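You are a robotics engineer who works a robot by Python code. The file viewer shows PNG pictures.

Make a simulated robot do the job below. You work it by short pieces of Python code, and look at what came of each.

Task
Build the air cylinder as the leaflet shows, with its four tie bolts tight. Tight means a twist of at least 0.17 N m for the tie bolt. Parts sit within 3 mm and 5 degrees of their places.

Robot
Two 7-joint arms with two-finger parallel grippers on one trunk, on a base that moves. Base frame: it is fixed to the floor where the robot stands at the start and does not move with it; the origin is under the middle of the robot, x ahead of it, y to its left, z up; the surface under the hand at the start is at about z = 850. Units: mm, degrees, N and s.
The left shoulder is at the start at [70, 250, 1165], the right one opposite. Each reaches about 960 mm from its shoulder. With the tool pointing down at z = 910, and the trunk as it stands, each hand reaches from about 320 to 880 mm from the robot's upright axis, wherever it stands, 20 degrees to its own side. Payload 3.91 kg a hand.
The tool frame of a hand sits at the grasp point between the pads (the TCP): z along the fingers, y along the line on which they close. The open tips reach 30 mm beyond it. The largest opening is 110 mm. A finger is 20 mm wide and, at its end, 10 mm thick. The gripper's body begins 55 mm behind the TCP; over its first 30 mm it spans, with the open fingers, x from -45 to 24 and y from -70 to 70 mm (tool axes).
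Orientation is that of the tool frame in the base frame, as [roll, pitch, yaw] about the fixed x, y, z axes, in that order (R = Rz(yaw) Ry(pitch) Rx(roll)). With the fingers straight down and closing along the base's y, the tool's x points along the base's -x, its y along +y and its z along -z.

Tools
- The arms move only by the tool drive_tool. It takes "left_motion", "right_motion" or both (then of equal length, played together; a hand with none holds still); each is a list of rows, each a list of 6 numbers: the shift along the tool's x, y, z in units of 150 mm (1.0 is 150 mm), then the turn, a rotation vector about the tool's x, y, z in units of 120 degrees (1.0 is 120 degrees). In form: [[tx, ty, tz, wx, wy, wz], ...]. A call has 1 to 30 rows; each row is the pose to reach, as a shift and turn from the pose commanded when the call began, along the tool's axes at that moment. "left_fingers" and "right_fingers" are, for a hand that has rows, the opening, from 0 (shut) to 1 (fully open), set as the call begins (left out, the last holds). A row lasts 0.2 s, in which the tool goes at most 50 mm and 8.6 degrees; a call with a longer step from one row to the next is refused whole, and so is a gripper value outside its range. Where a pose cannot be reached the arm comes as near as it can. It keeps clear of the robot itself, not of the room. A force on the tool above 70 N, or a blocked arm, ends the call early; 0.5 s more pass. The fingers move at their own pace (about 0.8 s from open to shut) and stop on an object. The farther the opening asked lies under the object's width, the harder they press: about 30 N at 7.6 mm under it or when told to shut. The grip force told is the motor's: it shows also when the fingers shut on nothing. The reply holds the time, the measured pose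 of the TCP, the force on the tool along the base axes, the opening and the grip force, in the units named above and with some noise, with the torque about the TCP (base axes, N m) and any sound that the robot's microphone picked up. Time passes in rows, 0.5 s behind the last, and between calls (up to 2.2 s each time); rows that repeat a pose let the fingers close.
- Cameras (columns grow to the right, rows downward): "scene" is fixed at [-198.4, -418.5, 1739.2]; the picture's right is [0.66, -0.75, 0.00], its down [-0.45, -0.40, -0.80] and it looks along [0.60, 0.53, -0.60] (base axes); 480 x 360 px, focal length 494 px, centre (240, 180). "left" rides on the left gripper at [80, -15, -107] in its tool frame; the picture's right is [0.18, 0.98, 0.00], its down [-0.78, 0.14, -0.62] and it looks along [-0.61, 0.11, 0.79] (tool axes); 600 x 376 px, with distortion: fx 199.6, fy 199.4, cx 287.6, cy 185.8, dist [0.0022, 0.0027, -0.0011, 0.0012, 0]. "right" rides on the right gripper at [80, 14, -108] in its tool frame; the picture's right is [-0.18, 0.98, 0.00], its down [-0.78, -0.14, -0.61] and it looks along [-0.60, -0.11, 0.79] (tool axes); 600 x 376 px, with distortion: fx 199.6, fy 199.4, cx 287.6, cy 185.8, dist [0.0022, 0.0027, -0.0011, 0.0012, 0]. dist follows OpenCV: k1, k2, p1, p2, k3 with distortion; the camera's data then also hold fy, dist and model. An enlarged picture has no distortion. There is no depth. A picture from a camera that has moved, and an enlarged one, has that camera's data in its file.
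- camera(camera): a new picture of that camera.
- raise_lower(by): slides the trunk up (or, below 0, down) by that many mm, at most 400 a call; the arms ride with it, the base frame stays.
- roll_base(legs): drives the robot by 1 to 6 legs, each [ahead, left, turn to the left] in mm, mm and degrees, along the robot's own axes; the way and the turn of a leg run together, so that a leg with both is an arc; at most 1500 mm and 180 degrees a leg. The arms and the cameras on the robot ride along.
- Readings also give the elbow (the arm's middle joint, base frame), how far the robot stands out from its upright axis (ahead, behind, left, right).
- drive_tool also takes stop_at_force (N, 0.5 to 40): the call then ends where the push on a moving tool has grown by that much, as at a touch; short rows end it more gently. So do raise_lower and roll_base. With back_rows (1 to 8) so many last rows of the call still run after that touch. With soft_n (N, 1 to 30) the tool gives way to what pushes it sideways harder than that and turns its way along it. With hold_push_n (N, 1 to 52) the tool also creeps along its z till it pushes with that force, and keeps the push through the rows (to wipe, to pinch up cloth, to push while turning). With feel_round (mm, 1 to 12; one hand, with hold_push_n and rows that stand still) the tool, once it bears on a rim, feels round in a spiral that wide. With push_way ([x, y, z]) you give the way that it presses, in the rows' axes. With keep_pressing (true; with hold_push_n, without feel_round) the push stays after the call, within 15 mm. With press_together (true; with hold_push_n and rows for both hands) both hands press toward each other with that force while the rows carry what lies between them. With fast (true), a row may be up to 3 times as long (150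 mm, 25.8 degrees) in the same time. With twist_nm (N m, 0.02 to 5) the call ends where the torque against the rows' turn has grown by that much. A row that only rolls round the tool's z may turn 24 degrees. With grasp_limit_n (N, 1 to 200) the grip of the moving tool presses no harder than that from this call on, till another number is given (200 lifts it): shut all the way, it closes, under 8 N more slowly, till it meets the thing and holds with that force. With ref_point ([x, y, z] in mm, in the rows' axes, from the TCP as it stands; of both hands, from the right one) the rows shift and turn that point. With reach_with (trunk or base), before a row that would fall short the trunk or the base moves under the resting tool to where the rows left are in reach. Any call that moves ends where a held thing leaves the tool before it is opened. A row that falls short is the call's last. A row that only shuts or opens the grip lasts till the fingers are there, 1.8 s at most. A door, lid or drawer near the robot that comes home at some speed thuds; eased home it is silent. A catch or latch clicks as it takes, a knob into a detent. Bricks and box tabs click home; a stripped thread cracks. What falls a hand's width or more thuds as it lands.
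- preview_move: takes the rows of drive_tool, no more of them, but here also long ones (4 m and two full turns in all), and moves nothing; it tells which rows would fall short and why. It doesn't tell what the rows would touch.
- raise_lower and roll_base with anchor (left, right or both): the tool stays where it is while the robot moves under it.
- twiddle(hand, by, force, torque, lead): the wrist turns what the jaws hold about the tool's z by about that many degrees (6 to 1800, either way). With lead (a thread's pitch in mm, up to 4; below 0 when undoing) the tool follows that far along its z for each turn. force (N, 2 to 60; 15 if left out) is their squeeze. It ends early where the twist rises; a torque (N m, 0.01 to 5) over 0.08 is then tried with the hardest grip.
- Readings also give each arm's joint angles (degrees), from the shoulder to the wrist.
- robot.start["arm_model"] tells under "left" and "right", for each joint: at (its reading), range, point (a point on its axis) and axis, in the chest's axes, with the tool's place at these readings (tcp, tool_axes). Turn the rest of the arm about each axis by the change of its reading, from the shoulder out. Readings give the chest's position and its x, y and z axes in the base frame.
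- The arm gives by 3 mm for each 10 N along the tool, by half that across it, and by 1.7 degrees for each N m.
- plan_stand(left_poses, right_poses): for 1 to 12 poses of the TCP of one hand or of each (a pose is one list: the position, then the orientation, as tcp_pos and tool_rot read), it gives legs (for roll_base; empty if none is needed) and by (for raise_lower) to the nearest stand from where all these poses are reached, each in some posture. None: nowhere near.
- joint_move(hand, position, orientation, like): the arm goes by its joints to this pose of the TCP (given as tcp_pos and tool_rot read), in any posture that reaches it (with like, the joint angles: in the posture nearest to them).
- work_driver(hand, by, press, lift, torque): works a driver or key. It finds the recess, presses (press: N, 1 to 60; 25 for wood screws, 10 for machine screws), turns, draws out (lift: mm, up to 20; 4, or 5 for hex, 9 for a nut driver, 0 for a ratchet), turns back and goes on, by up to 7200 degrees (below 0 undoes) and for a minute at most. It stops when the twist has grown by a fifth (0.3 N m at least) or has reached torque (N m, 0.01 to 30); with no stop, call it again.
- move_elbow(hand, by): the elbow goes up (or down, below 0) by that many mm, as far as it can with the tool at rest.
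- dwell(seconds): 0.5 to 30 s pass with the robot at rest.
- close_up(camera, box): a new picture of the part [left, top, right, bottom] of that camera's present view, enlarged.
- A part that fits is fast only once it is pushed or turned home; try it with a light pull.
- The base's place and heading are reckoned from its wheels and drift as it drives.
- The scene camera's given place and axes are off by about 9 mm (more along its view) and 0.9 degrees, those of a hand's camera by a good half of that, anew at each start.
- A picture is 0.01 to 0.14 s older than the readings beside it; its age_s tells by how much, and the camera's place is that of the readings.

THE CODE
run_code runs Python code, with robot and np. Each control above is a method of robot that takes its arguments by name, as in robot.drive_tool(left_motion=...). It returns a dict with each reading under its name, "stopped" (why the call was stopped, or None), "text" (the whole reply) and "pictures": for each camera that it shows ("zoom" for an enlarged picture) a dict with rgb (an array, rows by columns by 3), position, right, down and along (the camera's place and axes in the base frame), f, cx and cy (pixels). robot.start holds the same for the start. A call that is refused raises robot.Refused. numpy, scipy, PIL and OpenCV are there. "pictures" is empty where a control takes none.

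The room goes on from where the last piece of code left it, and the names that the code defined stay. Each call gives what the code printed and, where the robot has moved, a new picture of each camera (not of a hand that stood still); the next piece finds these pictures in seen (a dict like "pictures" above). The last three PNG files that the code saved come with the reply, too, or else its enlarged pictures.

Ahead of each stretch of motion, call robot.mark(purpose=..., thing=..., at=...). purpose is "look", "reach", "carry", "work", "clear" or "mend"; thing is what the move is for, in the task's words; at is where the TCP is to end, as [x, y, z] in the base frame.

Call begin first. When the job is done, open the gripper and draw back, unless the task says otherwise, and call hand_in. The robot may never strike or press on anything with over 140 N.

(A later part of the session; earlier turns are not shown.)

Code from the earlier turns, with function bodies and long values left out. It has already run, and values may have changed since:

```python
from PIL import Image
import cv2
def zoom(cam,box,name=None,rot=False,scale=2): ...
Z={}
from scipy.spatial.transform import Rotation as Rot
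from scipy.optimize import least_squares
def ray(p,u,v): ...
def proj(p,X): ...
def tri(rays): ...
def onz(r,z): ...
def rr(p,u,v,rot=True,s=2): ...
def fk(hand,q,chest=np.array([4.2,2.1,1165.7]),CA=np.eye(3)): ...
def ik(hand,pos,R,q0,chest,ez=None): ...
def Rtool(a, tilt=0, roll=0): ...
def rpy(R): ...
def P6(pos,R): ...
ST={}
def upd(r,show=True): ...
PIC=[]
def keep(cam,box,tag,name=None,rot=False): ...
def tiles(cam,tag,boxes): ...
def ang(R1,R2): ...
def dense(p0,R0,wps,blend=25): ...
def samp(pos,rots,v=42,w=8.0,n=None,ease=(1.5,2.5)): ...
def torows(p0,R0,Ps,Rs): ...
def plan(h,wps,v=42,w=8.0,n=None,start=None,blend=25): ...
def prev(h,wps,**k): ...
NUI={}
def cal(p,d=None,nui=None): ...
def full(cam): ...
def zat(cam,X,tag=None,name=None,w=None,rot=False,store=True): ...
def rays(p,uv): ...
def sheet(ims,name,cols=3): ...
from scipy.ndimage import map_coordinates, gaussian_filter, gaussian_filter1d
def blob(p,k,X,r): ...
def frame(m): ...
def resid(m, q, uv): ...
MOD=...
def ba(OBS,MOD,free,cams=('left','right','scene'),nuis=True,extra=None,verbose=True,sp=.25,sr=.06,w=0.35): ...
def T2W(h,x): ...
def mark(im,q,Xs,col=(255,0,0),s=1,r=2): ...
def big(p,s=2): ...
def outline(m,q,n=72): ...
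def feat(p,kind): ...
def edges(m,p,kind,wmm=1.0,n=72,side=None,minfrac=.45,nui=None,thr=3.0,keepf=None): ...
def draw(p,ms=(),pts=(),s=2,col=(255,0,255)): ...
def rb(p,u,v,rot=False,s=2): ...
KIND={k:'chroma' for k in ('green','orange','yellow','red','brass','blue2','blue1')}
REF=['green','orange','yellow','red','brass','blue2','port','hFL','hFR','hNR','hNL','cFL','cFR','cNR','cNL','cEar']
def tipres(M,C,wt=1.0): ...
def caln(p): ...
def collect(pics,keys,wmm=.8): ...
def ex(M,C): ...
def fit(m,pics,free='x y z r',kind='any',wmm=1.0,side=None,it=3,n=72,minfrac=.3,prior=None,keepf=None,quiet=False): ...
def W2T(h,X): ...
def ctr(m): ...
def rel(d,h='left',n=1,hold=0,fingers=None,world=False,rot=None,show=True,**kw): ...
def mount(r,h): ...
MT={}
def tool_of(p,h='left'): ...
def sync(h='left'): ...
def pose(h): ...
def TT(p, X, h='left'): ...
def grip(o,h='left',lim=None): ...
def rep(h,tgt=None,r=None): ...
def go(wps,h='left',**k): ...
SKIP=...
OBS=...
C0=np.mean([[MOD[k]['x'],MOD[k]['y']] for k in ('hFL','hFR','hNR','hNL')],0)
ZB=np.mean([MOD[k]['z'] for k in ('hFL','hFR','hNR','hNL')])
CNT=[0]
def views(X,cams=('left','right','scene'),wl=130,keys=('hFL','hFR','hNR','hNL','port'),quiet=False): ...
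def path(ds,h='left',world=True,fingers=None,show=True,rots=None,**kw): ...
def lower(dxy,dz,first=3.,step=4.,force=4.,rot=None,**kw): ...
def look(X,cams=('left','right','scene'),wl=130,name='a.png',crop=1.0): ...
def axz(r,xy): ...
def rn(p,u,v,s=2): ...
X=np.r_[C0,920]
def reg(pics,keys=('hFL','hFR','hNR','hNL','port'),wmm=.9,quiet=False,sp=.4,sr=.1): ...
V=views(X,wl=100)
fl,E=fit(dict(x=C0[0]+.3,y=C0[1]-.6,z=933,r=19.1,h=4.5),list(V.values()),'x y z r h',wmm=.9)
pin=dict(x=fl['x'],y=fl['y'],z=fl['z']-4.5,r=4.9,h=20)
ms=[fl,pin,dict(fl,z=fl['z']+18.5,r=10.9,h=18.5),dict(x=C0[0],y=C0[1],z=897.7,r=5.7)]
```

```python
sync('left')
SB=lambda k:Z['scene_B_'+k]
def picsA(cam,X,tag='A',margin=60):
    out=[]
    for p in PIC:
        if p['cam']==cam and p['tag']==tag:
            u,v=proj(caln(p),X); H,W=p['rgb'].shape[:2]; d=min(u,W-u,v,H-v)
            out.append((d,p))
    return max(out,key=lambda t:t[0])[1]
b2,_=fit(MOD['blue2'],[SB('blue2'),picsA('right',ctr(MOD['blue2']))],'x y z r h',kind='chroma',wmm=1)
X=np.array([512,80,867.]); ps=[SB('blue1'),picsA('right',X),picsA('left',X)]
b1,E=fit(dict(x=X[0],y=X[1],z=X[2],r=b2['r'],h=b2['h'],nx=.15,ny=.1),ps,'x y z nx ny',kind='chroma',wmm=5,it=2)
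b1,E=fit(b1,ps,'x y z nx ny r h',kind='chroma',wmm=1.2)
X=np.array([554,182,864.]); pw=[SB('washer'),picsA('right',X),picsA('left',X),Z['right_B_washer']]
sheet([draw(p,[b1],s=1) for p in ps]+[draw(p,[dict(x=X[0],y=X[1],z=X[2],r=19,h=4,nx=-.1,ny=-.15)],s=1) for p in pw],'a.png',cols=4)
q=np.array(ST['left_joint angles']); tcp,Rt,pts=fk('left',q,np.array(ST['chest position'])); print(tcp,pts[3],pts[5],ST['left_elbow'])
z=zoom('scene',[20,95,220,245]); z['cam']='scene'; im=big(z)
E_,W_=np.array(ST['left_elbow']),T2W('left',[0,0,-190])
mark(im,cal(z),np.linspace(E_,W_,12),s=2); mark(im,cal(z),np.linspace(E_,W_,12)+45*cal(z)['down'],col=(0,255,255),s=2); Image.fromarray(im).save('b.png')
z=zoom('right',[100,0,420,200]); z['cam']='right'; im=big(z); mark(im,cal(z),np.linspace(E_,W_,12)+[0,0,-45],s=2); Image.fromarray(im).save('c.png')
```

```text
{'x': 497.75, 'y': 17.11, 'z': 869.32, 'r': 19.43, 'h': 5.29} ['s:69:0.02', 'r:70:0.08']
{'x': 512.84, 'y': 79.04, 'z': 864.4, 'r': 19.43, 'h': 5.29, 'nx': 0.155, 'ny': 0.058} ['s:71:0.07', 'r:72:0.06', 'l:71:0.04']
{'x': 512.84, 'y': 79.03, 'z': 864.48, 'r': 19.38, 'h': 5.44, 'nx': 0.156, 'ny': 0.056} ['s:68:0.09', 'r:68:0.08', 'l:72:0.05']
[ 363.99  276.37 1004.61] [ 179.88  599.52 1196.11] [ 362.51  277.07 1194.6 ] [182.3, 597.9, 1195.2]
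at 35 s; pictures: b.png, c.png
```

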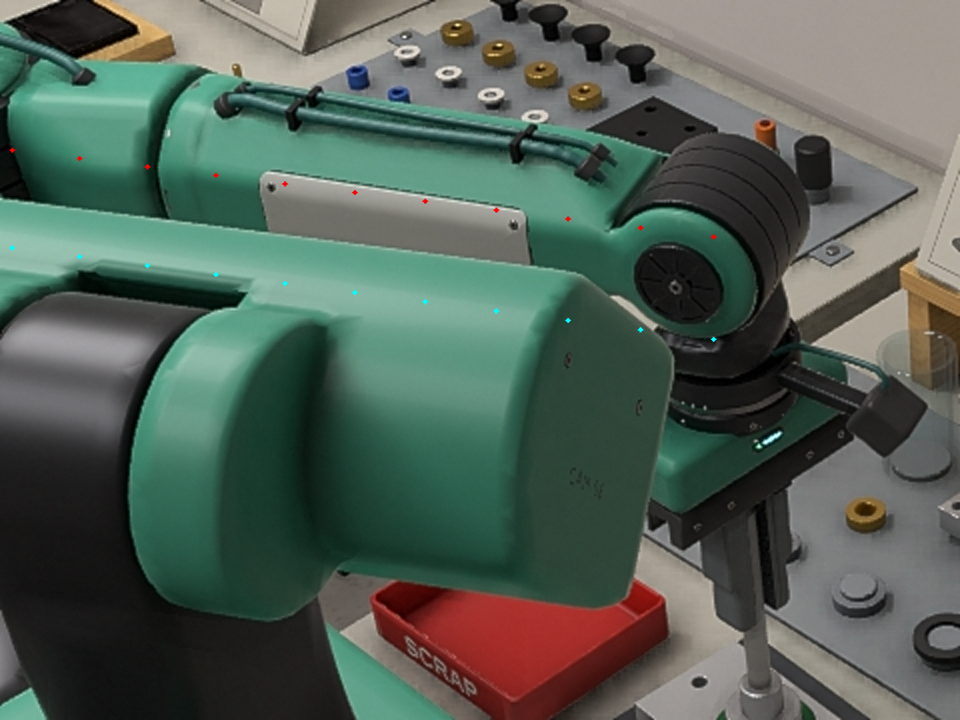

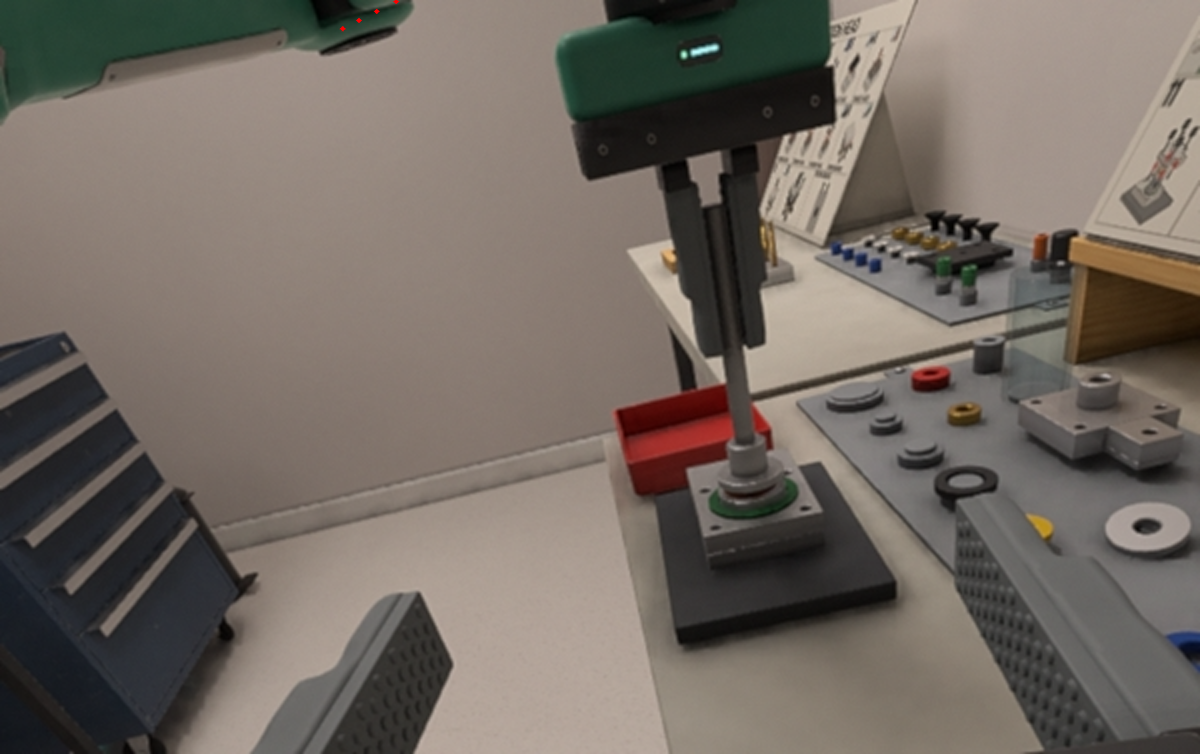

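View /workdir/runs/start0/a.png

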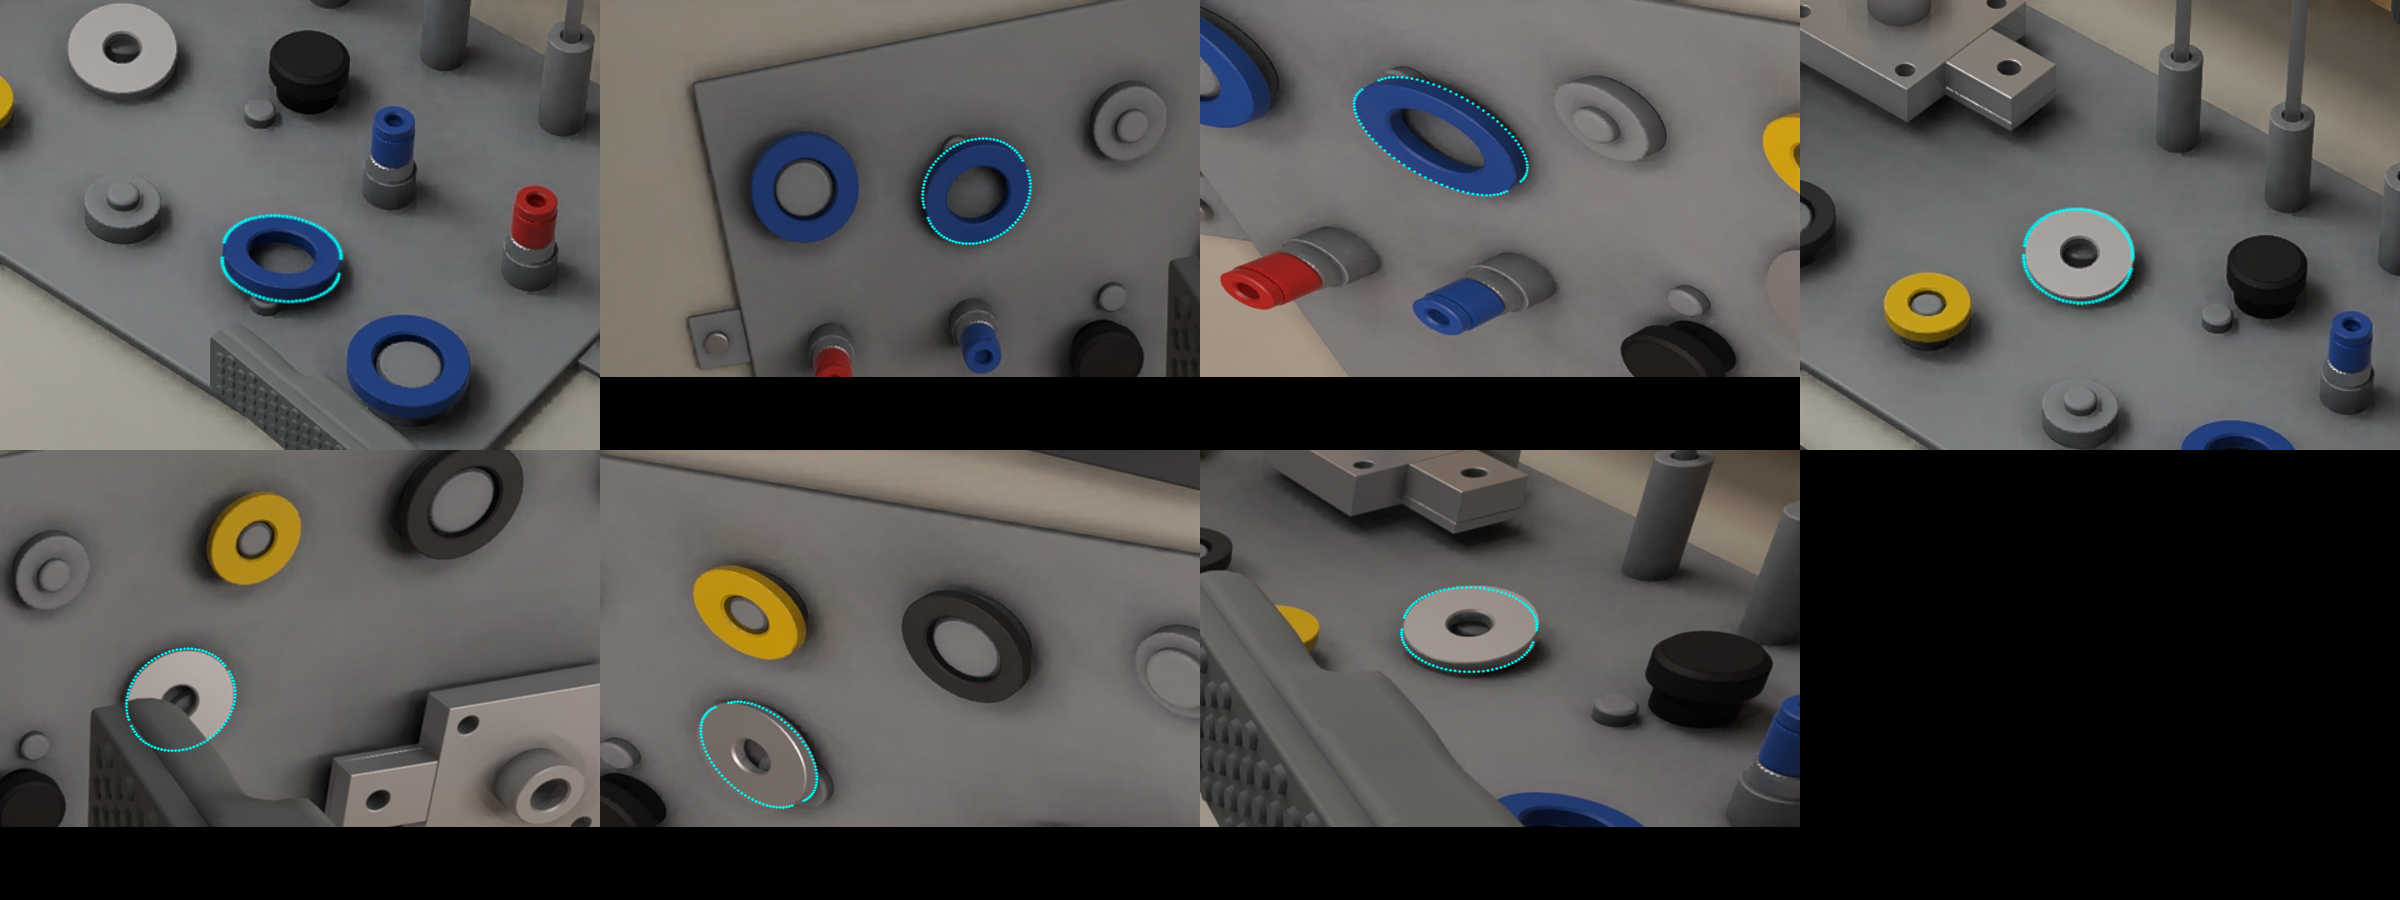

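```python
def boxpts(x0,x1,y0,y1,z0,z1,s=5):
    g=[np.linspace(a,b,max(2,int((b-a)/s)+1)) for a,b in ((x0,x1),(y0,y1),(z0,z1))]
    P=np.stack(np.meshgrid(*g,indexing='ij'),-1).reshape(-1,3)
    on=np.zeros(len(P),bool)
    for j,(a,b) in enumerate(((x0,x1),(y0,y1),(z0,z1))): on|=np.isclose(P[:,j],a)|np.isclose(P[:,j],b)
    return P[on]
def handpts(op):
    o_=op/2; H={}
    H['finger']=np.concatenate([boxpts(-10,10,o_,o_+10,2,30,2.5),boxpts(-10,10,o_,o_+15,-55,2,4)]); H['finger']=np.r_[H['finger'],H['finger']*[1,-1,1]]
    H['body']=np.r_[boxpts(-45,24,-60,60,-85,-55),boxpts(-45,26,-60,60,-118,-85)]
    th=np.linspace(0,2*np.pi,36); H['wrist']=np.array([[48*np.cos(t),48*np.sin(t),z] for t in th for z in np.arange(-235,-115,10)])
    H['cam']=MT['left'][0]+boxpts(-22,22,-22,22,-26,4)@MT['left'][1].T
    return H
OBST={'rod':(C0[0],C0[1],6,1034),'tube':(611,395,24,942),'cap':(601,309,47,878),'capboss':(601,309,12,894),'ear':(601,258,18,878),'block':(C0[0]+1,C0[1]+17,60,886),
 'bolt1':(632,201,11,982),'bolt2':(632,151,11,982),'bolt3':(632,101,11,982),'bolt4':(632,51,11,982),'bluefit':(563,73,8,896),'redfit':(563,19,8,896),'knob':(585,124,14,877),'rfinger':(360,-15,16,1012),'rbody':(290,-110,85,1045),'rcam':(294,-140,30,1115),'red':(559,468,15.5,866)}
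def dobs(P,o_):
    dr=np.linalg.norm(P[:,:2]-np.array(o_[:2]),axis=1)-o_[2]; dz=P[:,2]-o_[3]
    return np.where((dr>0)&(dz>0),np.hypot(dr,dz),np.maximum(dr,dz)).min()
def elbow_est(W,sw=3):
    S=np.array(ST['chest position'])+[66,248,1]; d=W-S; L=np.linalg.norm(d); u=d/L; a=(400.5**2-366.5**2+L*L)/(2*L); r_=np.sqrt(max(400.5**2-a*a,0))
    l=np.cross([0,0,1],u); l/=np.linalg.norm(l); up=np.cross(u,l)
    return S+a*u+r_*(l*np.cos(np.radians(sw))+up*np.sin(np.radians(sw)))
def check(wps,op,lim=30,skip=(),start=None,held=None,blend=25):
    Ps,Rs=plan('left',wps,v=8,w=2,start=start,blend=blend); H=handpts(op); best={}
    if held is not None: H['held']=held
    for p,R in zip(Ps,Rs):
        W=p+R@[0,0,-190]; fa=np.linspace(elbow_est(W),W,30)
        for k,o_ in OBST.items():
            if k in skip: continue
            for n_,P in list(H.items())+[('forearm',None)]:
                d=dobs(fa,o_)-50 if P is None else dobs(p+P@R.T,o_)
                if d<lim and d<best.get((k,n_),(1e9,))[0]: best[(k,n_)]=(d,p)
    for k,(d,p) in sorted(best.items(),key=lambda t:t[1][0]): print('  ',k,round(d,1),p.round(0))
    print('   lowest finger point',round(min((p+H['finger']@R.T)[:,2].min() for p,R in zip(Ps,Rs)),1))
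def mid(m): return ctr(m)-frame(m)[:,2]*m['h']/2
def at(X,R,x): return (np.array(X,float)-R@np.array(x,float),R)
RT25=Rtool(270,25)
p,_=pose('left'); GB2=at(mid(b2),RT25,[0,0,25.5]); print(GB2[0])
W=[(p+[4,-40,12],Rtool(270),20),((470,140,1005),Rtool(270,12),50),(GB2[0]+[0,6,35],RT25)]
check(W+[GB2],50); prev('left',W+[GB2])
UP=at((C0[0],C0[1],1046),RT25,[0,0,25.5]); DN=at((C0[0],C0[1],907),RT25,[0,0,25.5])
W2=[(GB2[0]+[0,0,60],RT25,30),((440,190,1075),RT25,50),UP]
check(W2+[DN],38,start=GB2)
```

```text
[497.75  27.88 889.78]
   ('redfit', 'finger') 17.3 [498.  28. 890.]
   ('rod', 'finger') 18.6 [ 367.  267. 1003.]
   ('rod', 'body') 21.9 [ 367.  274. 1001.]
   ('rod', 'forearm') 23.5 [498.  28. 890.]
   ('bluefit', 'body') 27.2 [498.  28. 890.]
   lowest finger point 858.4
left 11 rows: every row is in reach
   ('rod', 'body') 6.3 [367. 287. 968.]
   ('rod', 'finger') 6.5 [ 378.  272. 1070.]
   ('block', 'finger') 12.7 [367. 287. 930.]
   ('redfit', 'finger') 23.3 [498.  28. 892.]
   ('rod', 'forearm') 25.2 [498.  28. 892.]
   ('rod', 'cam') 26.6 [367. 287. 930.]
   ('bluefit', 'body') 29.7 [498.  28. 892.]
   lowest finger point 861.1
at 35 s; pictures: scene
```

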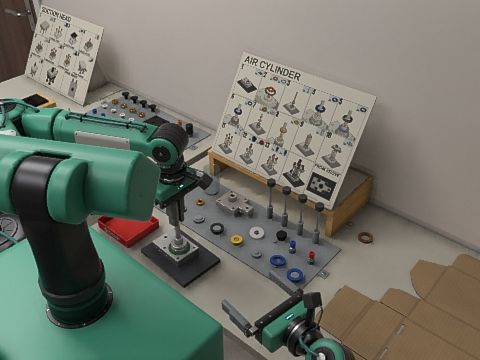

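```python
def facl(o_=None):
    W_=np.array(ST['left_tcp_pos'])+Rot.from_euler('xyz',ST['left_tool_rot'],degrees=True).as_matrix()@[0,0,-190]
    print('forearm axis to rod top',round(dobs(np.linspace(ST['left_elbow'],W_,60),o_ or OBST['rod']),1),'elbow est',elbow_est(W_))
robot.mark(purpose='clear',thing='piston rod',at=list(p+[4,-40,12]))
grip(50)
robot.mark(purpose='reach',thing='blue piston seal',at=list(GB2[0]))
r=go(W,v=38); facl()
```

```text
grip 35.5 50.4 0.0 [-0.2, -0.3, 0.1] None
t=38.9 left pos [498.9  36.  923.1] rot [-179.9, -24.6, -90.2] F [-0.3, 0.1, -0.1] T [-0.02, -0.06, -0.02] open 50.4 grip 0.1
   q [84.5, 32.7, -92.2, 99.8, 94.8, -63.1, 154.4] elbow [337.0, 449.7, 1130.4] chest [-76.4, 0.5, 1161.2]
   err [ 1.15  2.12 -1.68] [ 0.4  -0.09 -0.16]
forearm axis to rod top 90.8 elbow est [ 339.5   442.13 1140.3 ]
at 39 s; pictures: scene, right, left
```

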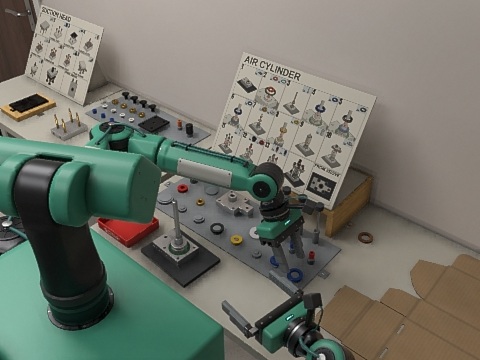

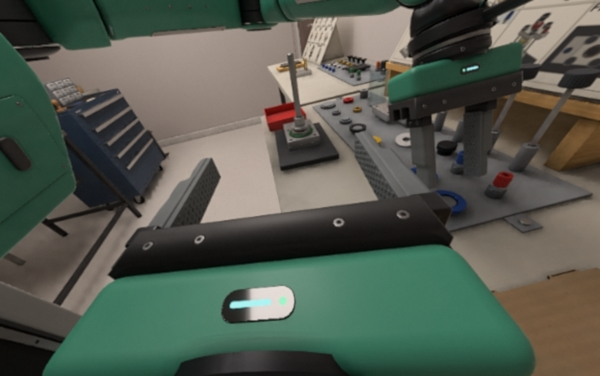

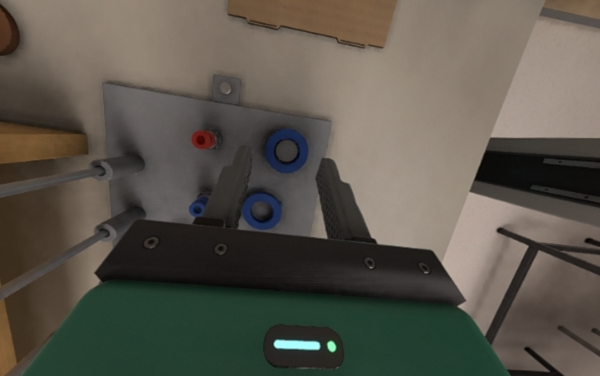

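```python
sync('left'); print(pose('left')[0],rpy(pose('left')[1]))
MOD['blue2'].update(b2); MOD['blue1']=dict(b1)
z2=zat('left',ctr(b2),'I'); z1=zat('left',ctr(b1),'I'); zf=zat('left',(563,19,885),'I'); zbf=zat('left',(563,73,885),'I')
zb4=zat('left',(632,51,900),'I',w=200); 
m,E=fit(b2,[z2],'x y z',kind='chroma',wmm=2.5)
m1,E=fit(b1,[z1],'x y z',kind='chroma',wmm=2.5)
bi,E=fit(dict(m,z=m['z']-.8,r=11.2,h=0),[z2],'x y r',kind='grey',wmm=1.2)
sheet([draw(z2,[m,bi],s=1),draw(z1,[m1],s=1),zf['rgb']],'a.png')
SKIP|={('left','G','green'),('left','G','red'),('left','H','orange'),('left','H','green')}
REF2=REF+['blue1']
OBS=OBS+collect([p for p in PIC if p['tag'] in ('G','H','I')],REF2,2.0)+collect([p for p in PIC if p['tag'] in ('A','B')],['blue1'],1.0)
print([(o_[0],o_[1]['cam'],o_[1]['tag']) for o_ in OBS if o_[1]['tag'] in 'GHI' or o_[0]=='blue1'])
```

```text
[498.28  35.83 922.08] [179.79 -24.44 -90.16]
{'x': 496.64, 'y': 16.45, 'z': 868.82, 'r': 19.43, 'h': 5.29} ['l:72:0.02']
{'x': 511.67, 'y': 78.23, 'z': 863.89, 'r': 19.38, 'h': 5.44, 'nx': 0.156, 'ny': 0.056} ['l:68:0.03']
{'x': 496.59, 'y': 16.58, 'z': 868.02, 'r': 11.25, 'h': 0} ['l:57:0.04']
[('orange', 'left', 'G'), ('cNL', 'left', 'G'), ('brass', 'left', 'G'), ('red', 'left', 'H'), ('brass', 'left', 'H'), ('blue2', 'left', 'I'), ('blue1', 'left', 'I'), ('blue1', 'left', 'A'), ('blue1', 'right', 'A'), ('blue1', 'scene', 'A'), ('blue1', 'scene', 'B')]
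at 39 s; pictures: a.png
```

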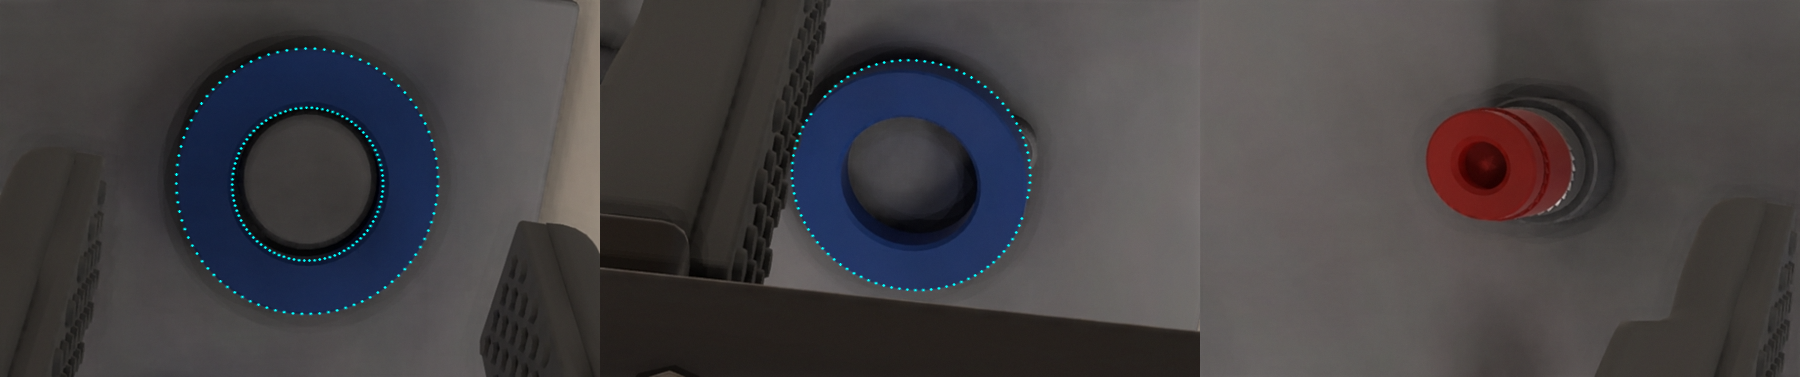

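```python
GB2=at(mid(m),RT25,[0,0,25.7])
robot.mark(purpose='reach',thing='blue piston seal',at=list(GB2[0]))
r=go([(GB2[0]+[0,0,15],RT25,8),GB2],v=12,hold=1); facl()
```

```text
t=40.2 left pos [497.3  25.8 893.6] rot [-179.8, -25.6, -89.8] F [-0.1, 0.1, 0.7] T [-0.03, 0.0, -0.01] open 50.4 grip 0.1
   q [81.3, 31.6, -93.2, 98.9, 91.7, -59.8, 154.9] elbow [340.2, 442.9, 1110.6] chest [-77.8, -0.4, 1164.8]
   err [ 0.66 -1.51  4.13] [-0.6  -0.18  0.29]
forearm axis to rod top 68.8 elbow est [ 340.28  434.05 1124.86]
at 40 s; pictures: scene, right, left
```

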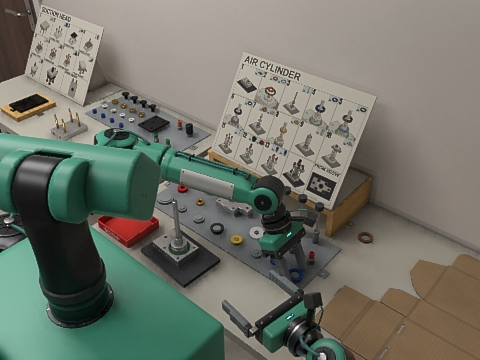

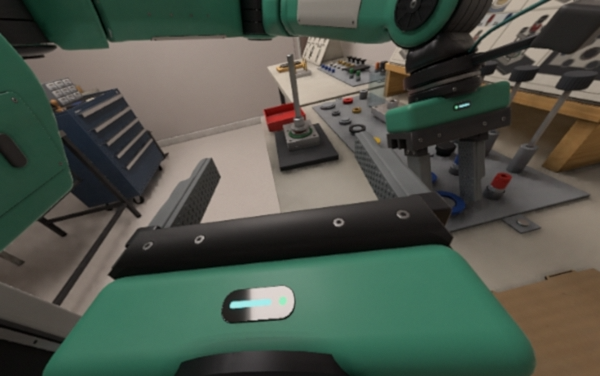

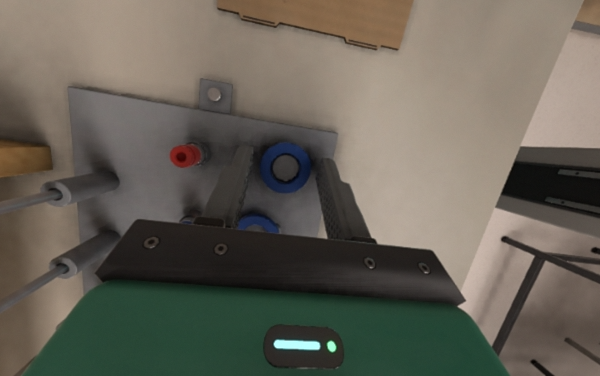

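```python
def ingrip(M,kind='chroma',w=100,wmm=2.5,free='x y z',tag=None):
    sync('left'); z=zat('left',ctr(M),tag,w=w,store=tag is not None)
    m_,E=fit(M,[z],free,kind=kind,wmm=wmm); print('pose',pose('left')[0],rpy(pose('left')[1]),'mid in tool',TT(z,mid(m_)))
    return m_,z
m,z=ingrip(m); zr=zat('right',ctr(m),store=False); zs=zat('scene',ctr(m),store=False)
sheet([draw(z,[m],s=1),zr['rgb'],zs['rgb']],'a.png')
```

```text
{'x': 498.16, 'y': 16.88, 'z': 868.84, 'r': 19.43, 'h': 5.29} ['l:72:0.05']
pose [498.05  25.95 892.55] [-179.77  -25.56  -89.83] mid in tool [-3.18  0.02 27.69]
at 40 s; pictures: a.png
```

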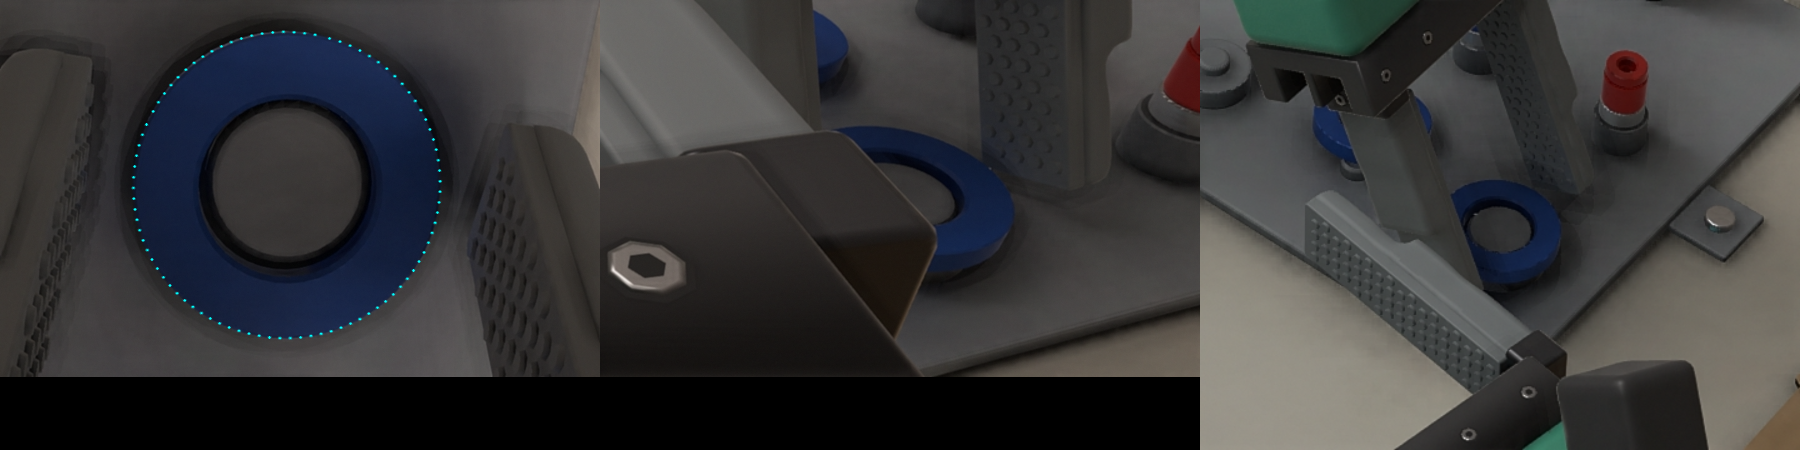

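```python
robot.mark(purpose='reach',thing='blue piston seal',at=list(T2W('left',[-3.2,0,2.2])))
r=path([[-3.2,0,2.2]]*2,world=False)
r=grip(0,lim=20)
def carry_ring(name,z0,via,R=RT25,dz=12,lift=60,v=38):
    p,R0=pose('left'); UP=at((C0[0],C0[1],1034+dz),R,[0,0,z0])
    robot.mark(purpose='carry',thing=name,at=list(UP[0]))
    return go([(p+[0,0,lift],R0,30)]+via+[UP],v=v,hold=1)
if 36<ST['left_opening']<40:
    r=carry_ring('blue piston seal',25.5,[((425,215,1085),RT25,45)],dz=14)
```

```text
t=40.9 left pos [496.3  29.6 888.6] rot [-179.8, -25.6, -89.8] F [0.0, 0.0, 0.4] T [-0.02, 0.03, 0.01] open 50.4 grip 0.0
   q [80.9, 31.9, -93.2, 98.8, 91.5, -59.6, 154.5] elbow [334.5, 445.1, 1108.3] chest [-77.8, -0.4, 1164.8]
   err [-1.75  1.71 -0.59] [-0.04  0.02  0.01]
grip 42.1 37.9 17.3 [-0.2, -0.6, -0.3] None
t=45.7 left pos [ 364.7  287.1 1069.5] rot [179.9, -24.8, -90.0] F [-0.3, -0.6, 0.4] T [-0.06, -0.01, 0.01] open 37.9 grip 17.2
   q [94.2, 75.0, -80.8, 123.7, 114.3, -81.2, 139.8] elbow [111.6, 628.1, 1174.8] chest [-77.0, 1.1, 1162.7]
   err [-2.44 -0.01 -1.61] [ 0.2   0.09 -0.04]
at 46 s; pictures: scene, left
```

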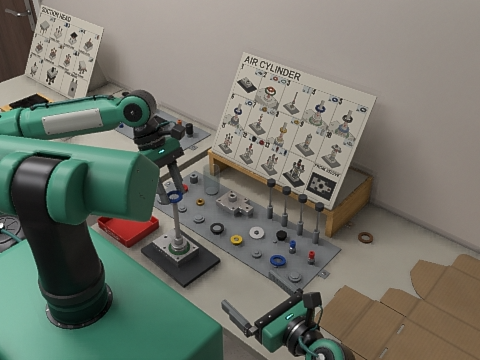

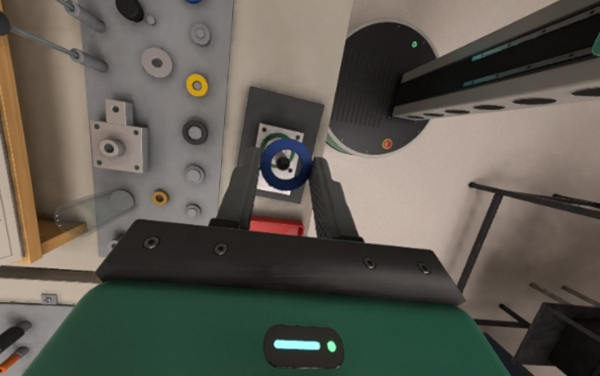

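```python
sync('left'); print(pose('left')[0],rpy(pose('left')[1]))
X=T2W('left',[0,0,25.5])+[0,0,2.7]
V=views(X,wl=100)
m,E=fit(dict(x=X[0],y=X[1],z=X[2],r=19.43,h=5.3,nx=0,ny=0),list(V.values()),'x y z nx ny',kind='chroma',wmm=3)
print('mid in tool',TT(V['left'],mid(m)),'off',ctr(m)[:2]-C0)
rt=dict(x=C0[0],y=C0[1],z=1033,r=5.8,h=30)
for n_,c in zip('abc',V): Image.fromarray(draw(V[c],[m,rt],s=3)[150:950,300:1400]).save(n_+'.png')
```

```text
[ 365.95  286.59 1070.48] [179.92 -24.79 -89.99]
reg ('left', 'g17') ['hNL', 'hNR', 'hFR'] [ 0.11  0.21 -0.28 -0.05  0.02  0.06]
reg ('right', 'g18') ['hFR', 'hNR', 'hNL'] [ 0.11 -0.08  0.02  0.04  0.04  0.04]
reg ('scene', 'g19') ['hFR', 'hNR', 'hNL', 'port'] [-0.02 -0.02  0.1  -0.    0.    0.01]
{'x': 365.53, 'y': 275.49, 'z': 1050.76, 'r': 19.43, 'h': 5.3, 'nx': -0.027, 'ny': 0.17} ['l:72:0.11', 'r:62:0.16', 's:35:0.85']
mid in tool [ 1.19  0.11 25.52] off [-1.61 -0.84]
at 46 s; pictures: a.png, b.png, c.png
```

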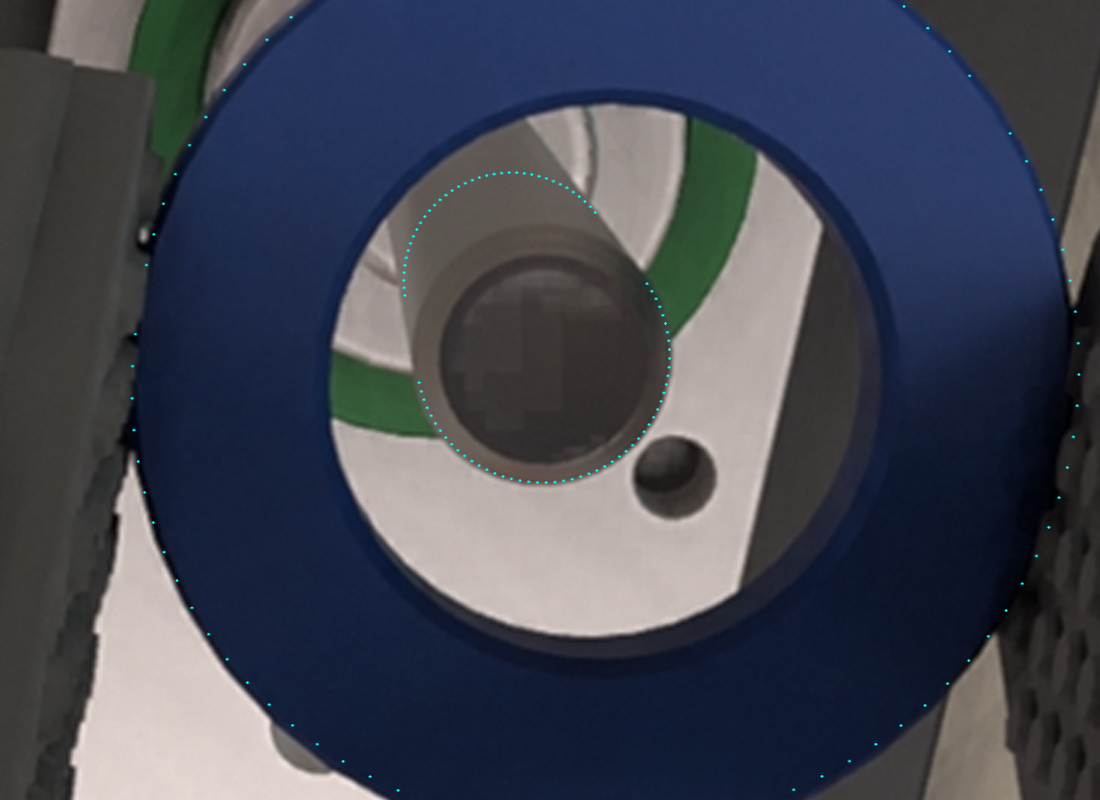

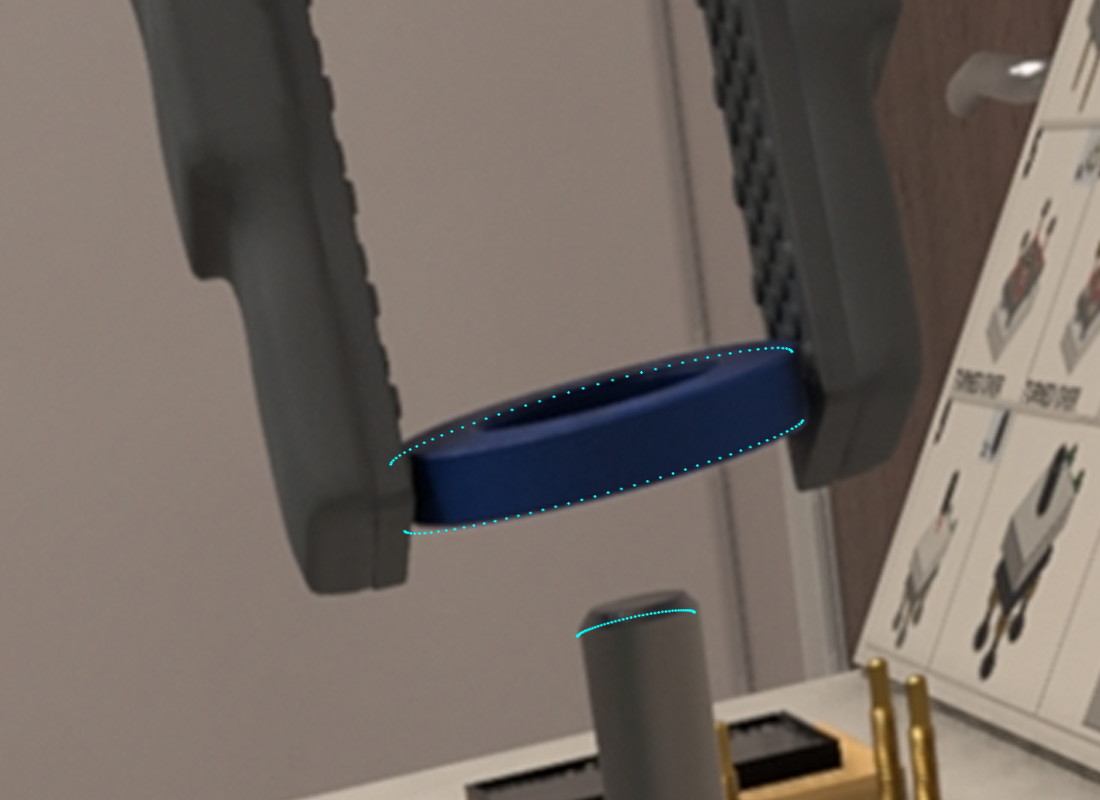

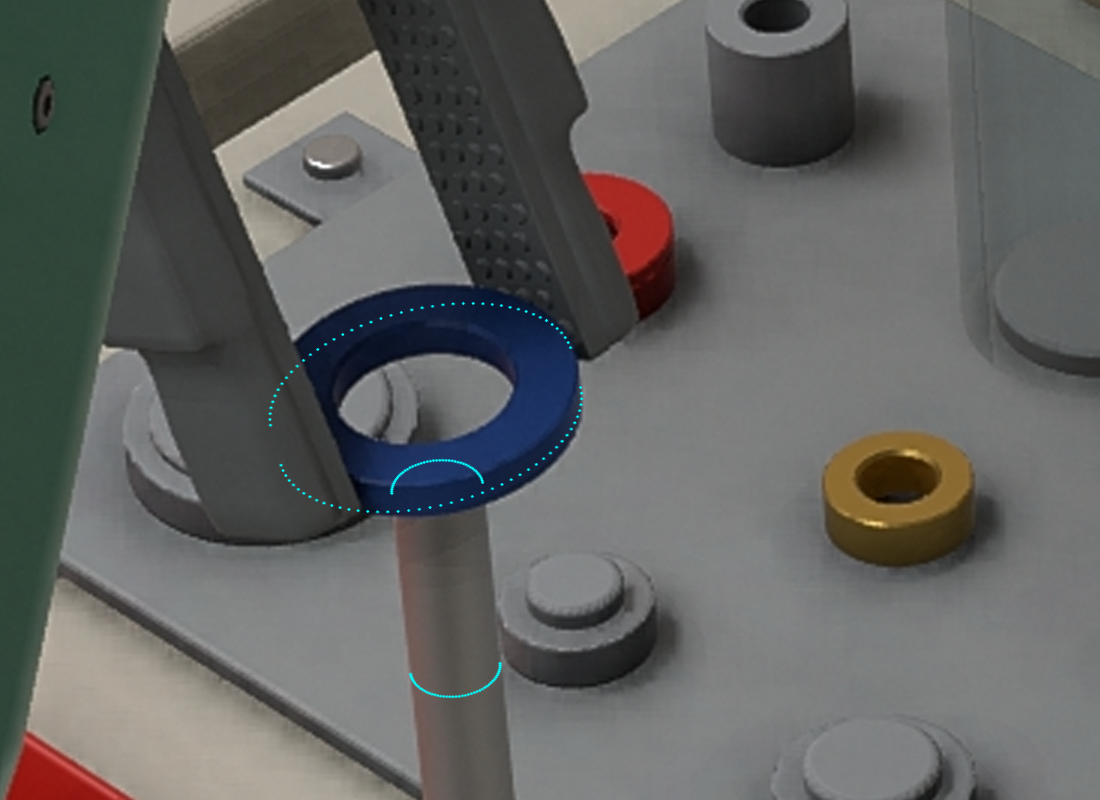

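```python
def fitring(M,V,kind='chroma',wmm=3,free2='x y z nx ny'):
    ps=list(V.values())
    m_,E=fit(M,ps,'x y z',kind=kind,wmm=wmm,quiet=True)
    m_,E=fit(m_,ps,free2,kind=kind,wmm=1.0)
    print('mid in tool',TT(V['left'],mid(m_)),'off',mid(m_)[:2]-C0)
    return m_
m=fitring(dict(x=X[0],y=X[1],z=X[2],r=19.43,h=5.3,nx=0,ny=0),V)
rtop,_=fit(dict(x=C0[0],y=C0[1],z=1034.3,r=4.7),[V['left']],'x y r',kind='dark',wmm=.7)
def crop3(V,ms,X,name='a.png',w=260):
    ims=[]
    for c,z in V.items():
        im=draw(z,ms,s=3); u,v=(proj(caln(z),X)+.5)*3; H,W=im.shape[:2]; ww=W if c=='left' else w*3; hh=int(ww*376/600)
        l=int(np.clip(u-ww/2,0,W-ww)); t=int(np.clip(v-hh/2,0,H-hh)); ims.append(cv2.resize(im[t:t+hh,l:l+ww],(600,376),interpolation=cv2.INTER_AREA))
    sheet(ims,name,cols=len(ims))
crop3(V,[m,rtop],ctr(m))
```

```text
{'x': 365.76, 'y': 274.82, 'z': 1051.53, 'r': 19.43, 'h': 5.3, 'nx': -0.042, 'ny': -0.011} ['l:71:0.16', 'r:49:0.06', 's:52:0.19']
mid in tool [ 1.67 -0.15 24.94] off [-1.28 -1.47]
{'x': 367.19, 'y': 276.28, 'z': 1034.3, 'r': 4.76} ['l:62:0.01']
at 46 s; pictures: a.png
```

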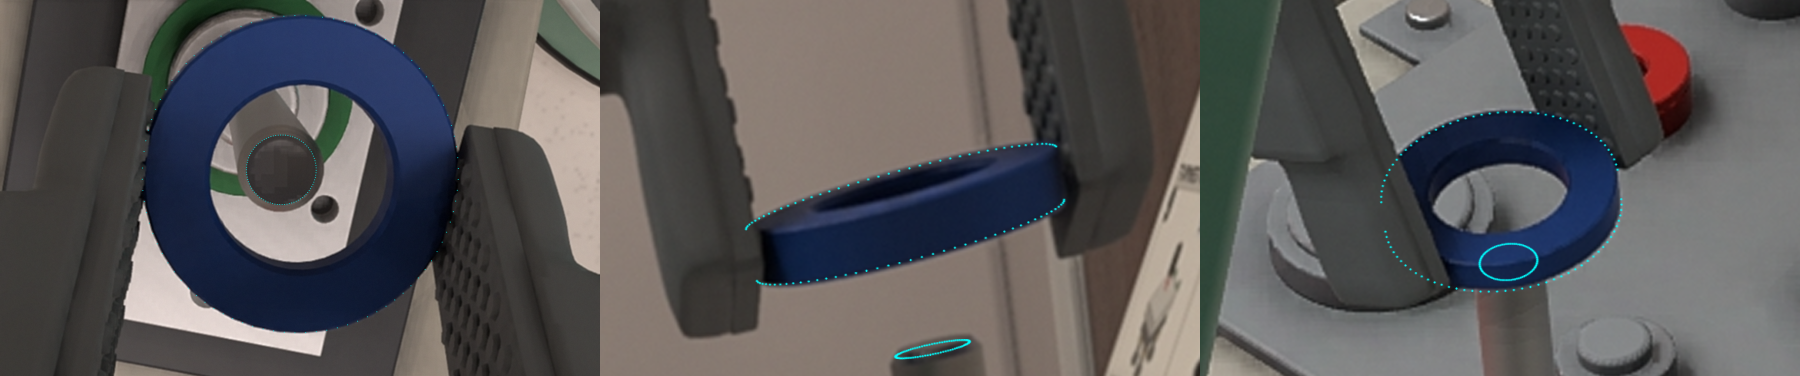

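```python
p,R=pose('left'); d=np.r_[C0-mid(m)[:2],0]; dz=mid(m)[2]-928.5
robot.mark(purpose='carry',thing='blue piston seal',at=list(p+d-[0,0,dz]))
r=go([(p+d-[0,0,8],R,3),(p+d-[0,0,dz],R)],v=16,hold=1)
MH=TT(V['left'],mid(m))
```

```text
t=48.0 left pos [369.1 287.4 950.7] rot [179.9, -24.8, -90.0] F [0.1, -0.4, 0.2] T [0.02, 0.0, 0.0] open 37.9 grip 17.3
   q [82.1, 75.5, -88.3, 124.2, 102.3, -67.7, 134.9] elbow [106.0, 632.9, 1152.3] chest [-77.9, 1.9, 1166.4]
   err [ 1.87 -0.67  0.61] [-0.01  0.02 -0.02]
at 48 s; pictures: scene, left
```

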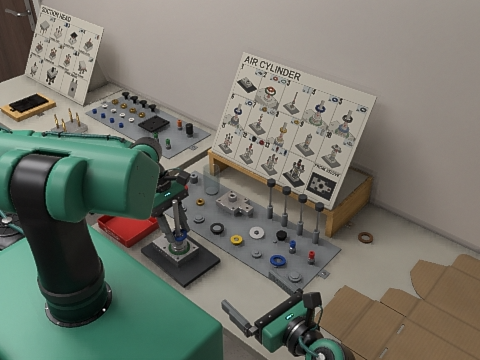

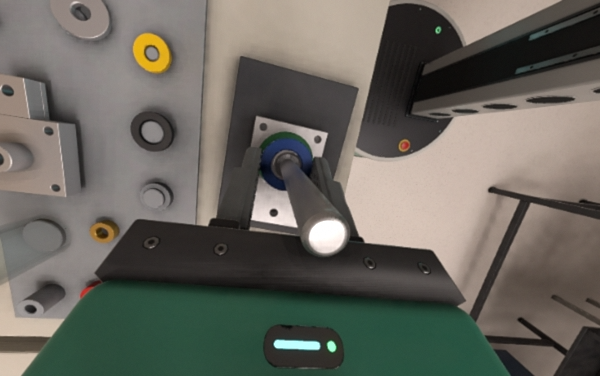

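```python
sync('left'); print(pose('left')[0],rpy(pose('left')[1]))
X=T2W('left',MH)+[0,0,2.65]
V=views(X,wl=100)
m=fitring(dict(m,x=X[0],y=X[1],z=X[2]),V,wmm=2)
hubm=dict(x=C0[0],y=C0[1],z=921,r=10.7,h=17); flm=dict(x=C0[0],y=C0[1],z=904,r=19.17,h=4.8)
crop3(V,[m,hubm,flm],ctr(m)-[0,0,10])
zoom('right',[230,20,370,150],'b.png')
```

```text
[368.43 286.39 950.44] [179.9  -24.88 -90.02]
reg ('left', 'g20') ['hNR', 'hFR', 'port'] [-0.46  0.12  0.35 -0.01 -0.09  0.03]
reg ('right', 'g21') ['hFR', 'hNR', 'hNL'] [ 0.07 -0.19  0.1   0.07  0.04  0.04]
reg ('scene', 'g22') ['hFR', 'hNR', 'hNL'] [-0.   -0.01  0.06 -0.    0.    0.01]
{'x': 369.02, 'y': 274.74, 'z': 930.77, 'r': 19.43, 'h': 5.3, 'nx': -0.051, 'ny': 0.021} ['l:56:0.11', 'r:43:0.13', 's:44:0.09']
mid in tool [ 1.67 -0.15 24.97] off [ 2.02 -1.64]
at 48 s; pictures: a.png, b.png
```

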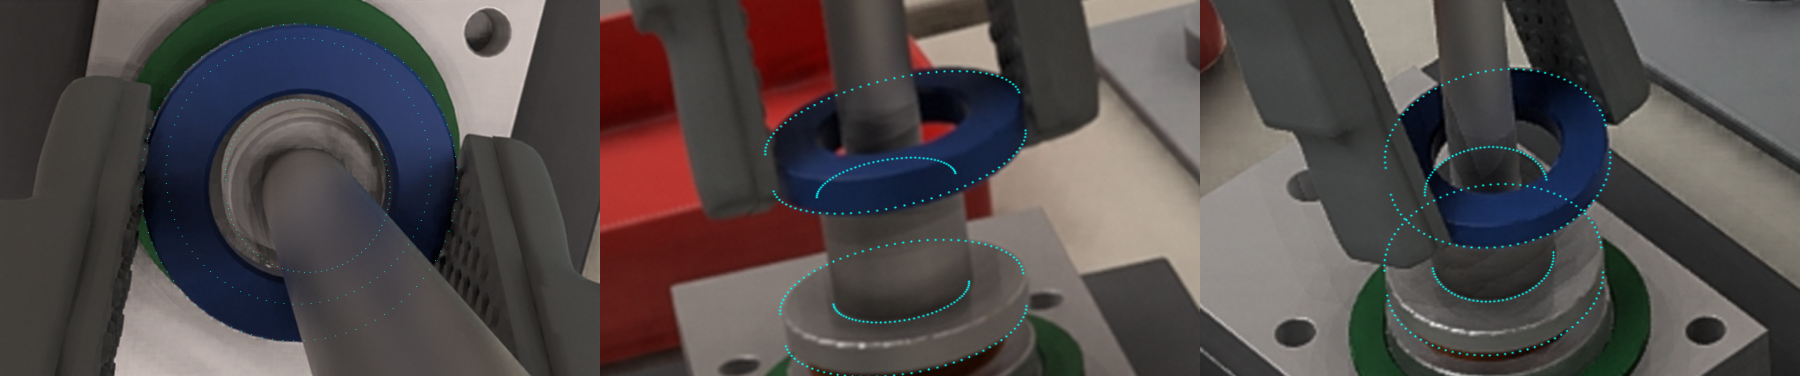

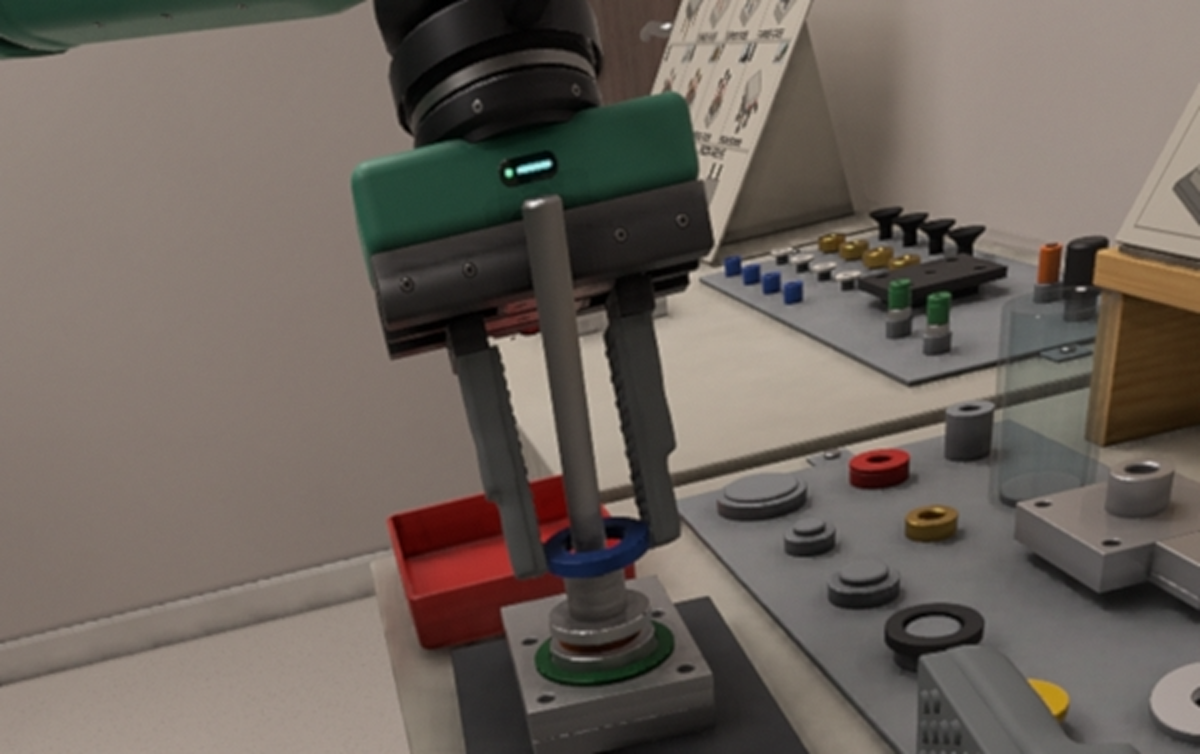

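```python
def lower(dxy,dz,pre=(.5,1.,1.5),step=3.,force=3.,rot=None,**kw):
    zs=[z for z in pre if z<dz]
    while not zs or zs[-1]<dz-1e-6: zs.append(min(dz,(zs[-1] if zs else 0)+step))
    return path([[dxy[0],dxy[1],-z] for z in zs],rots=None if rot is None else [rot]*len(zs),stop_at_force=force,**kw)
robot.mark(purpose='carry',thing='blue piston seal',at=list(pose('left')[0]+[-2,1.6,-21]))
r=lower(C0-mid(m)[:2],21.2,pre=(.6,1.3,2.2))
look(np.r_[C0,910],crop=.5,wl=100)
```

```text
t=49.8 left pos [367.2 290.4 945.3] rot [179.9, -24.8, -90.0] F [-0.2, -0.3, -0.1] T [-0.01, -0.01, -0.02] open 37.9 grip 16.7
   q [81.3, 75.9, -88.4, 124.3, 101.8, -67.3, 134.5] elbow [108.1, 631.6, 1150.2] chest [-77.8, 1.9, 1166.3]
   err [ 0.79  2.37 16.06] [0.08 0.   0.02]
   >> stopped in row 6 (left hand): the force on the tool changed by as much as was asked; the commanded pose now lies on the row's line, as far along as the tool got ["stopped in row 6 (left hand): the force on the tool changed by as much as was asked; the commanded pose now lies on the row's line, as far along as the tool got"]
at 50 s; pictures: scene, left, a.png
```

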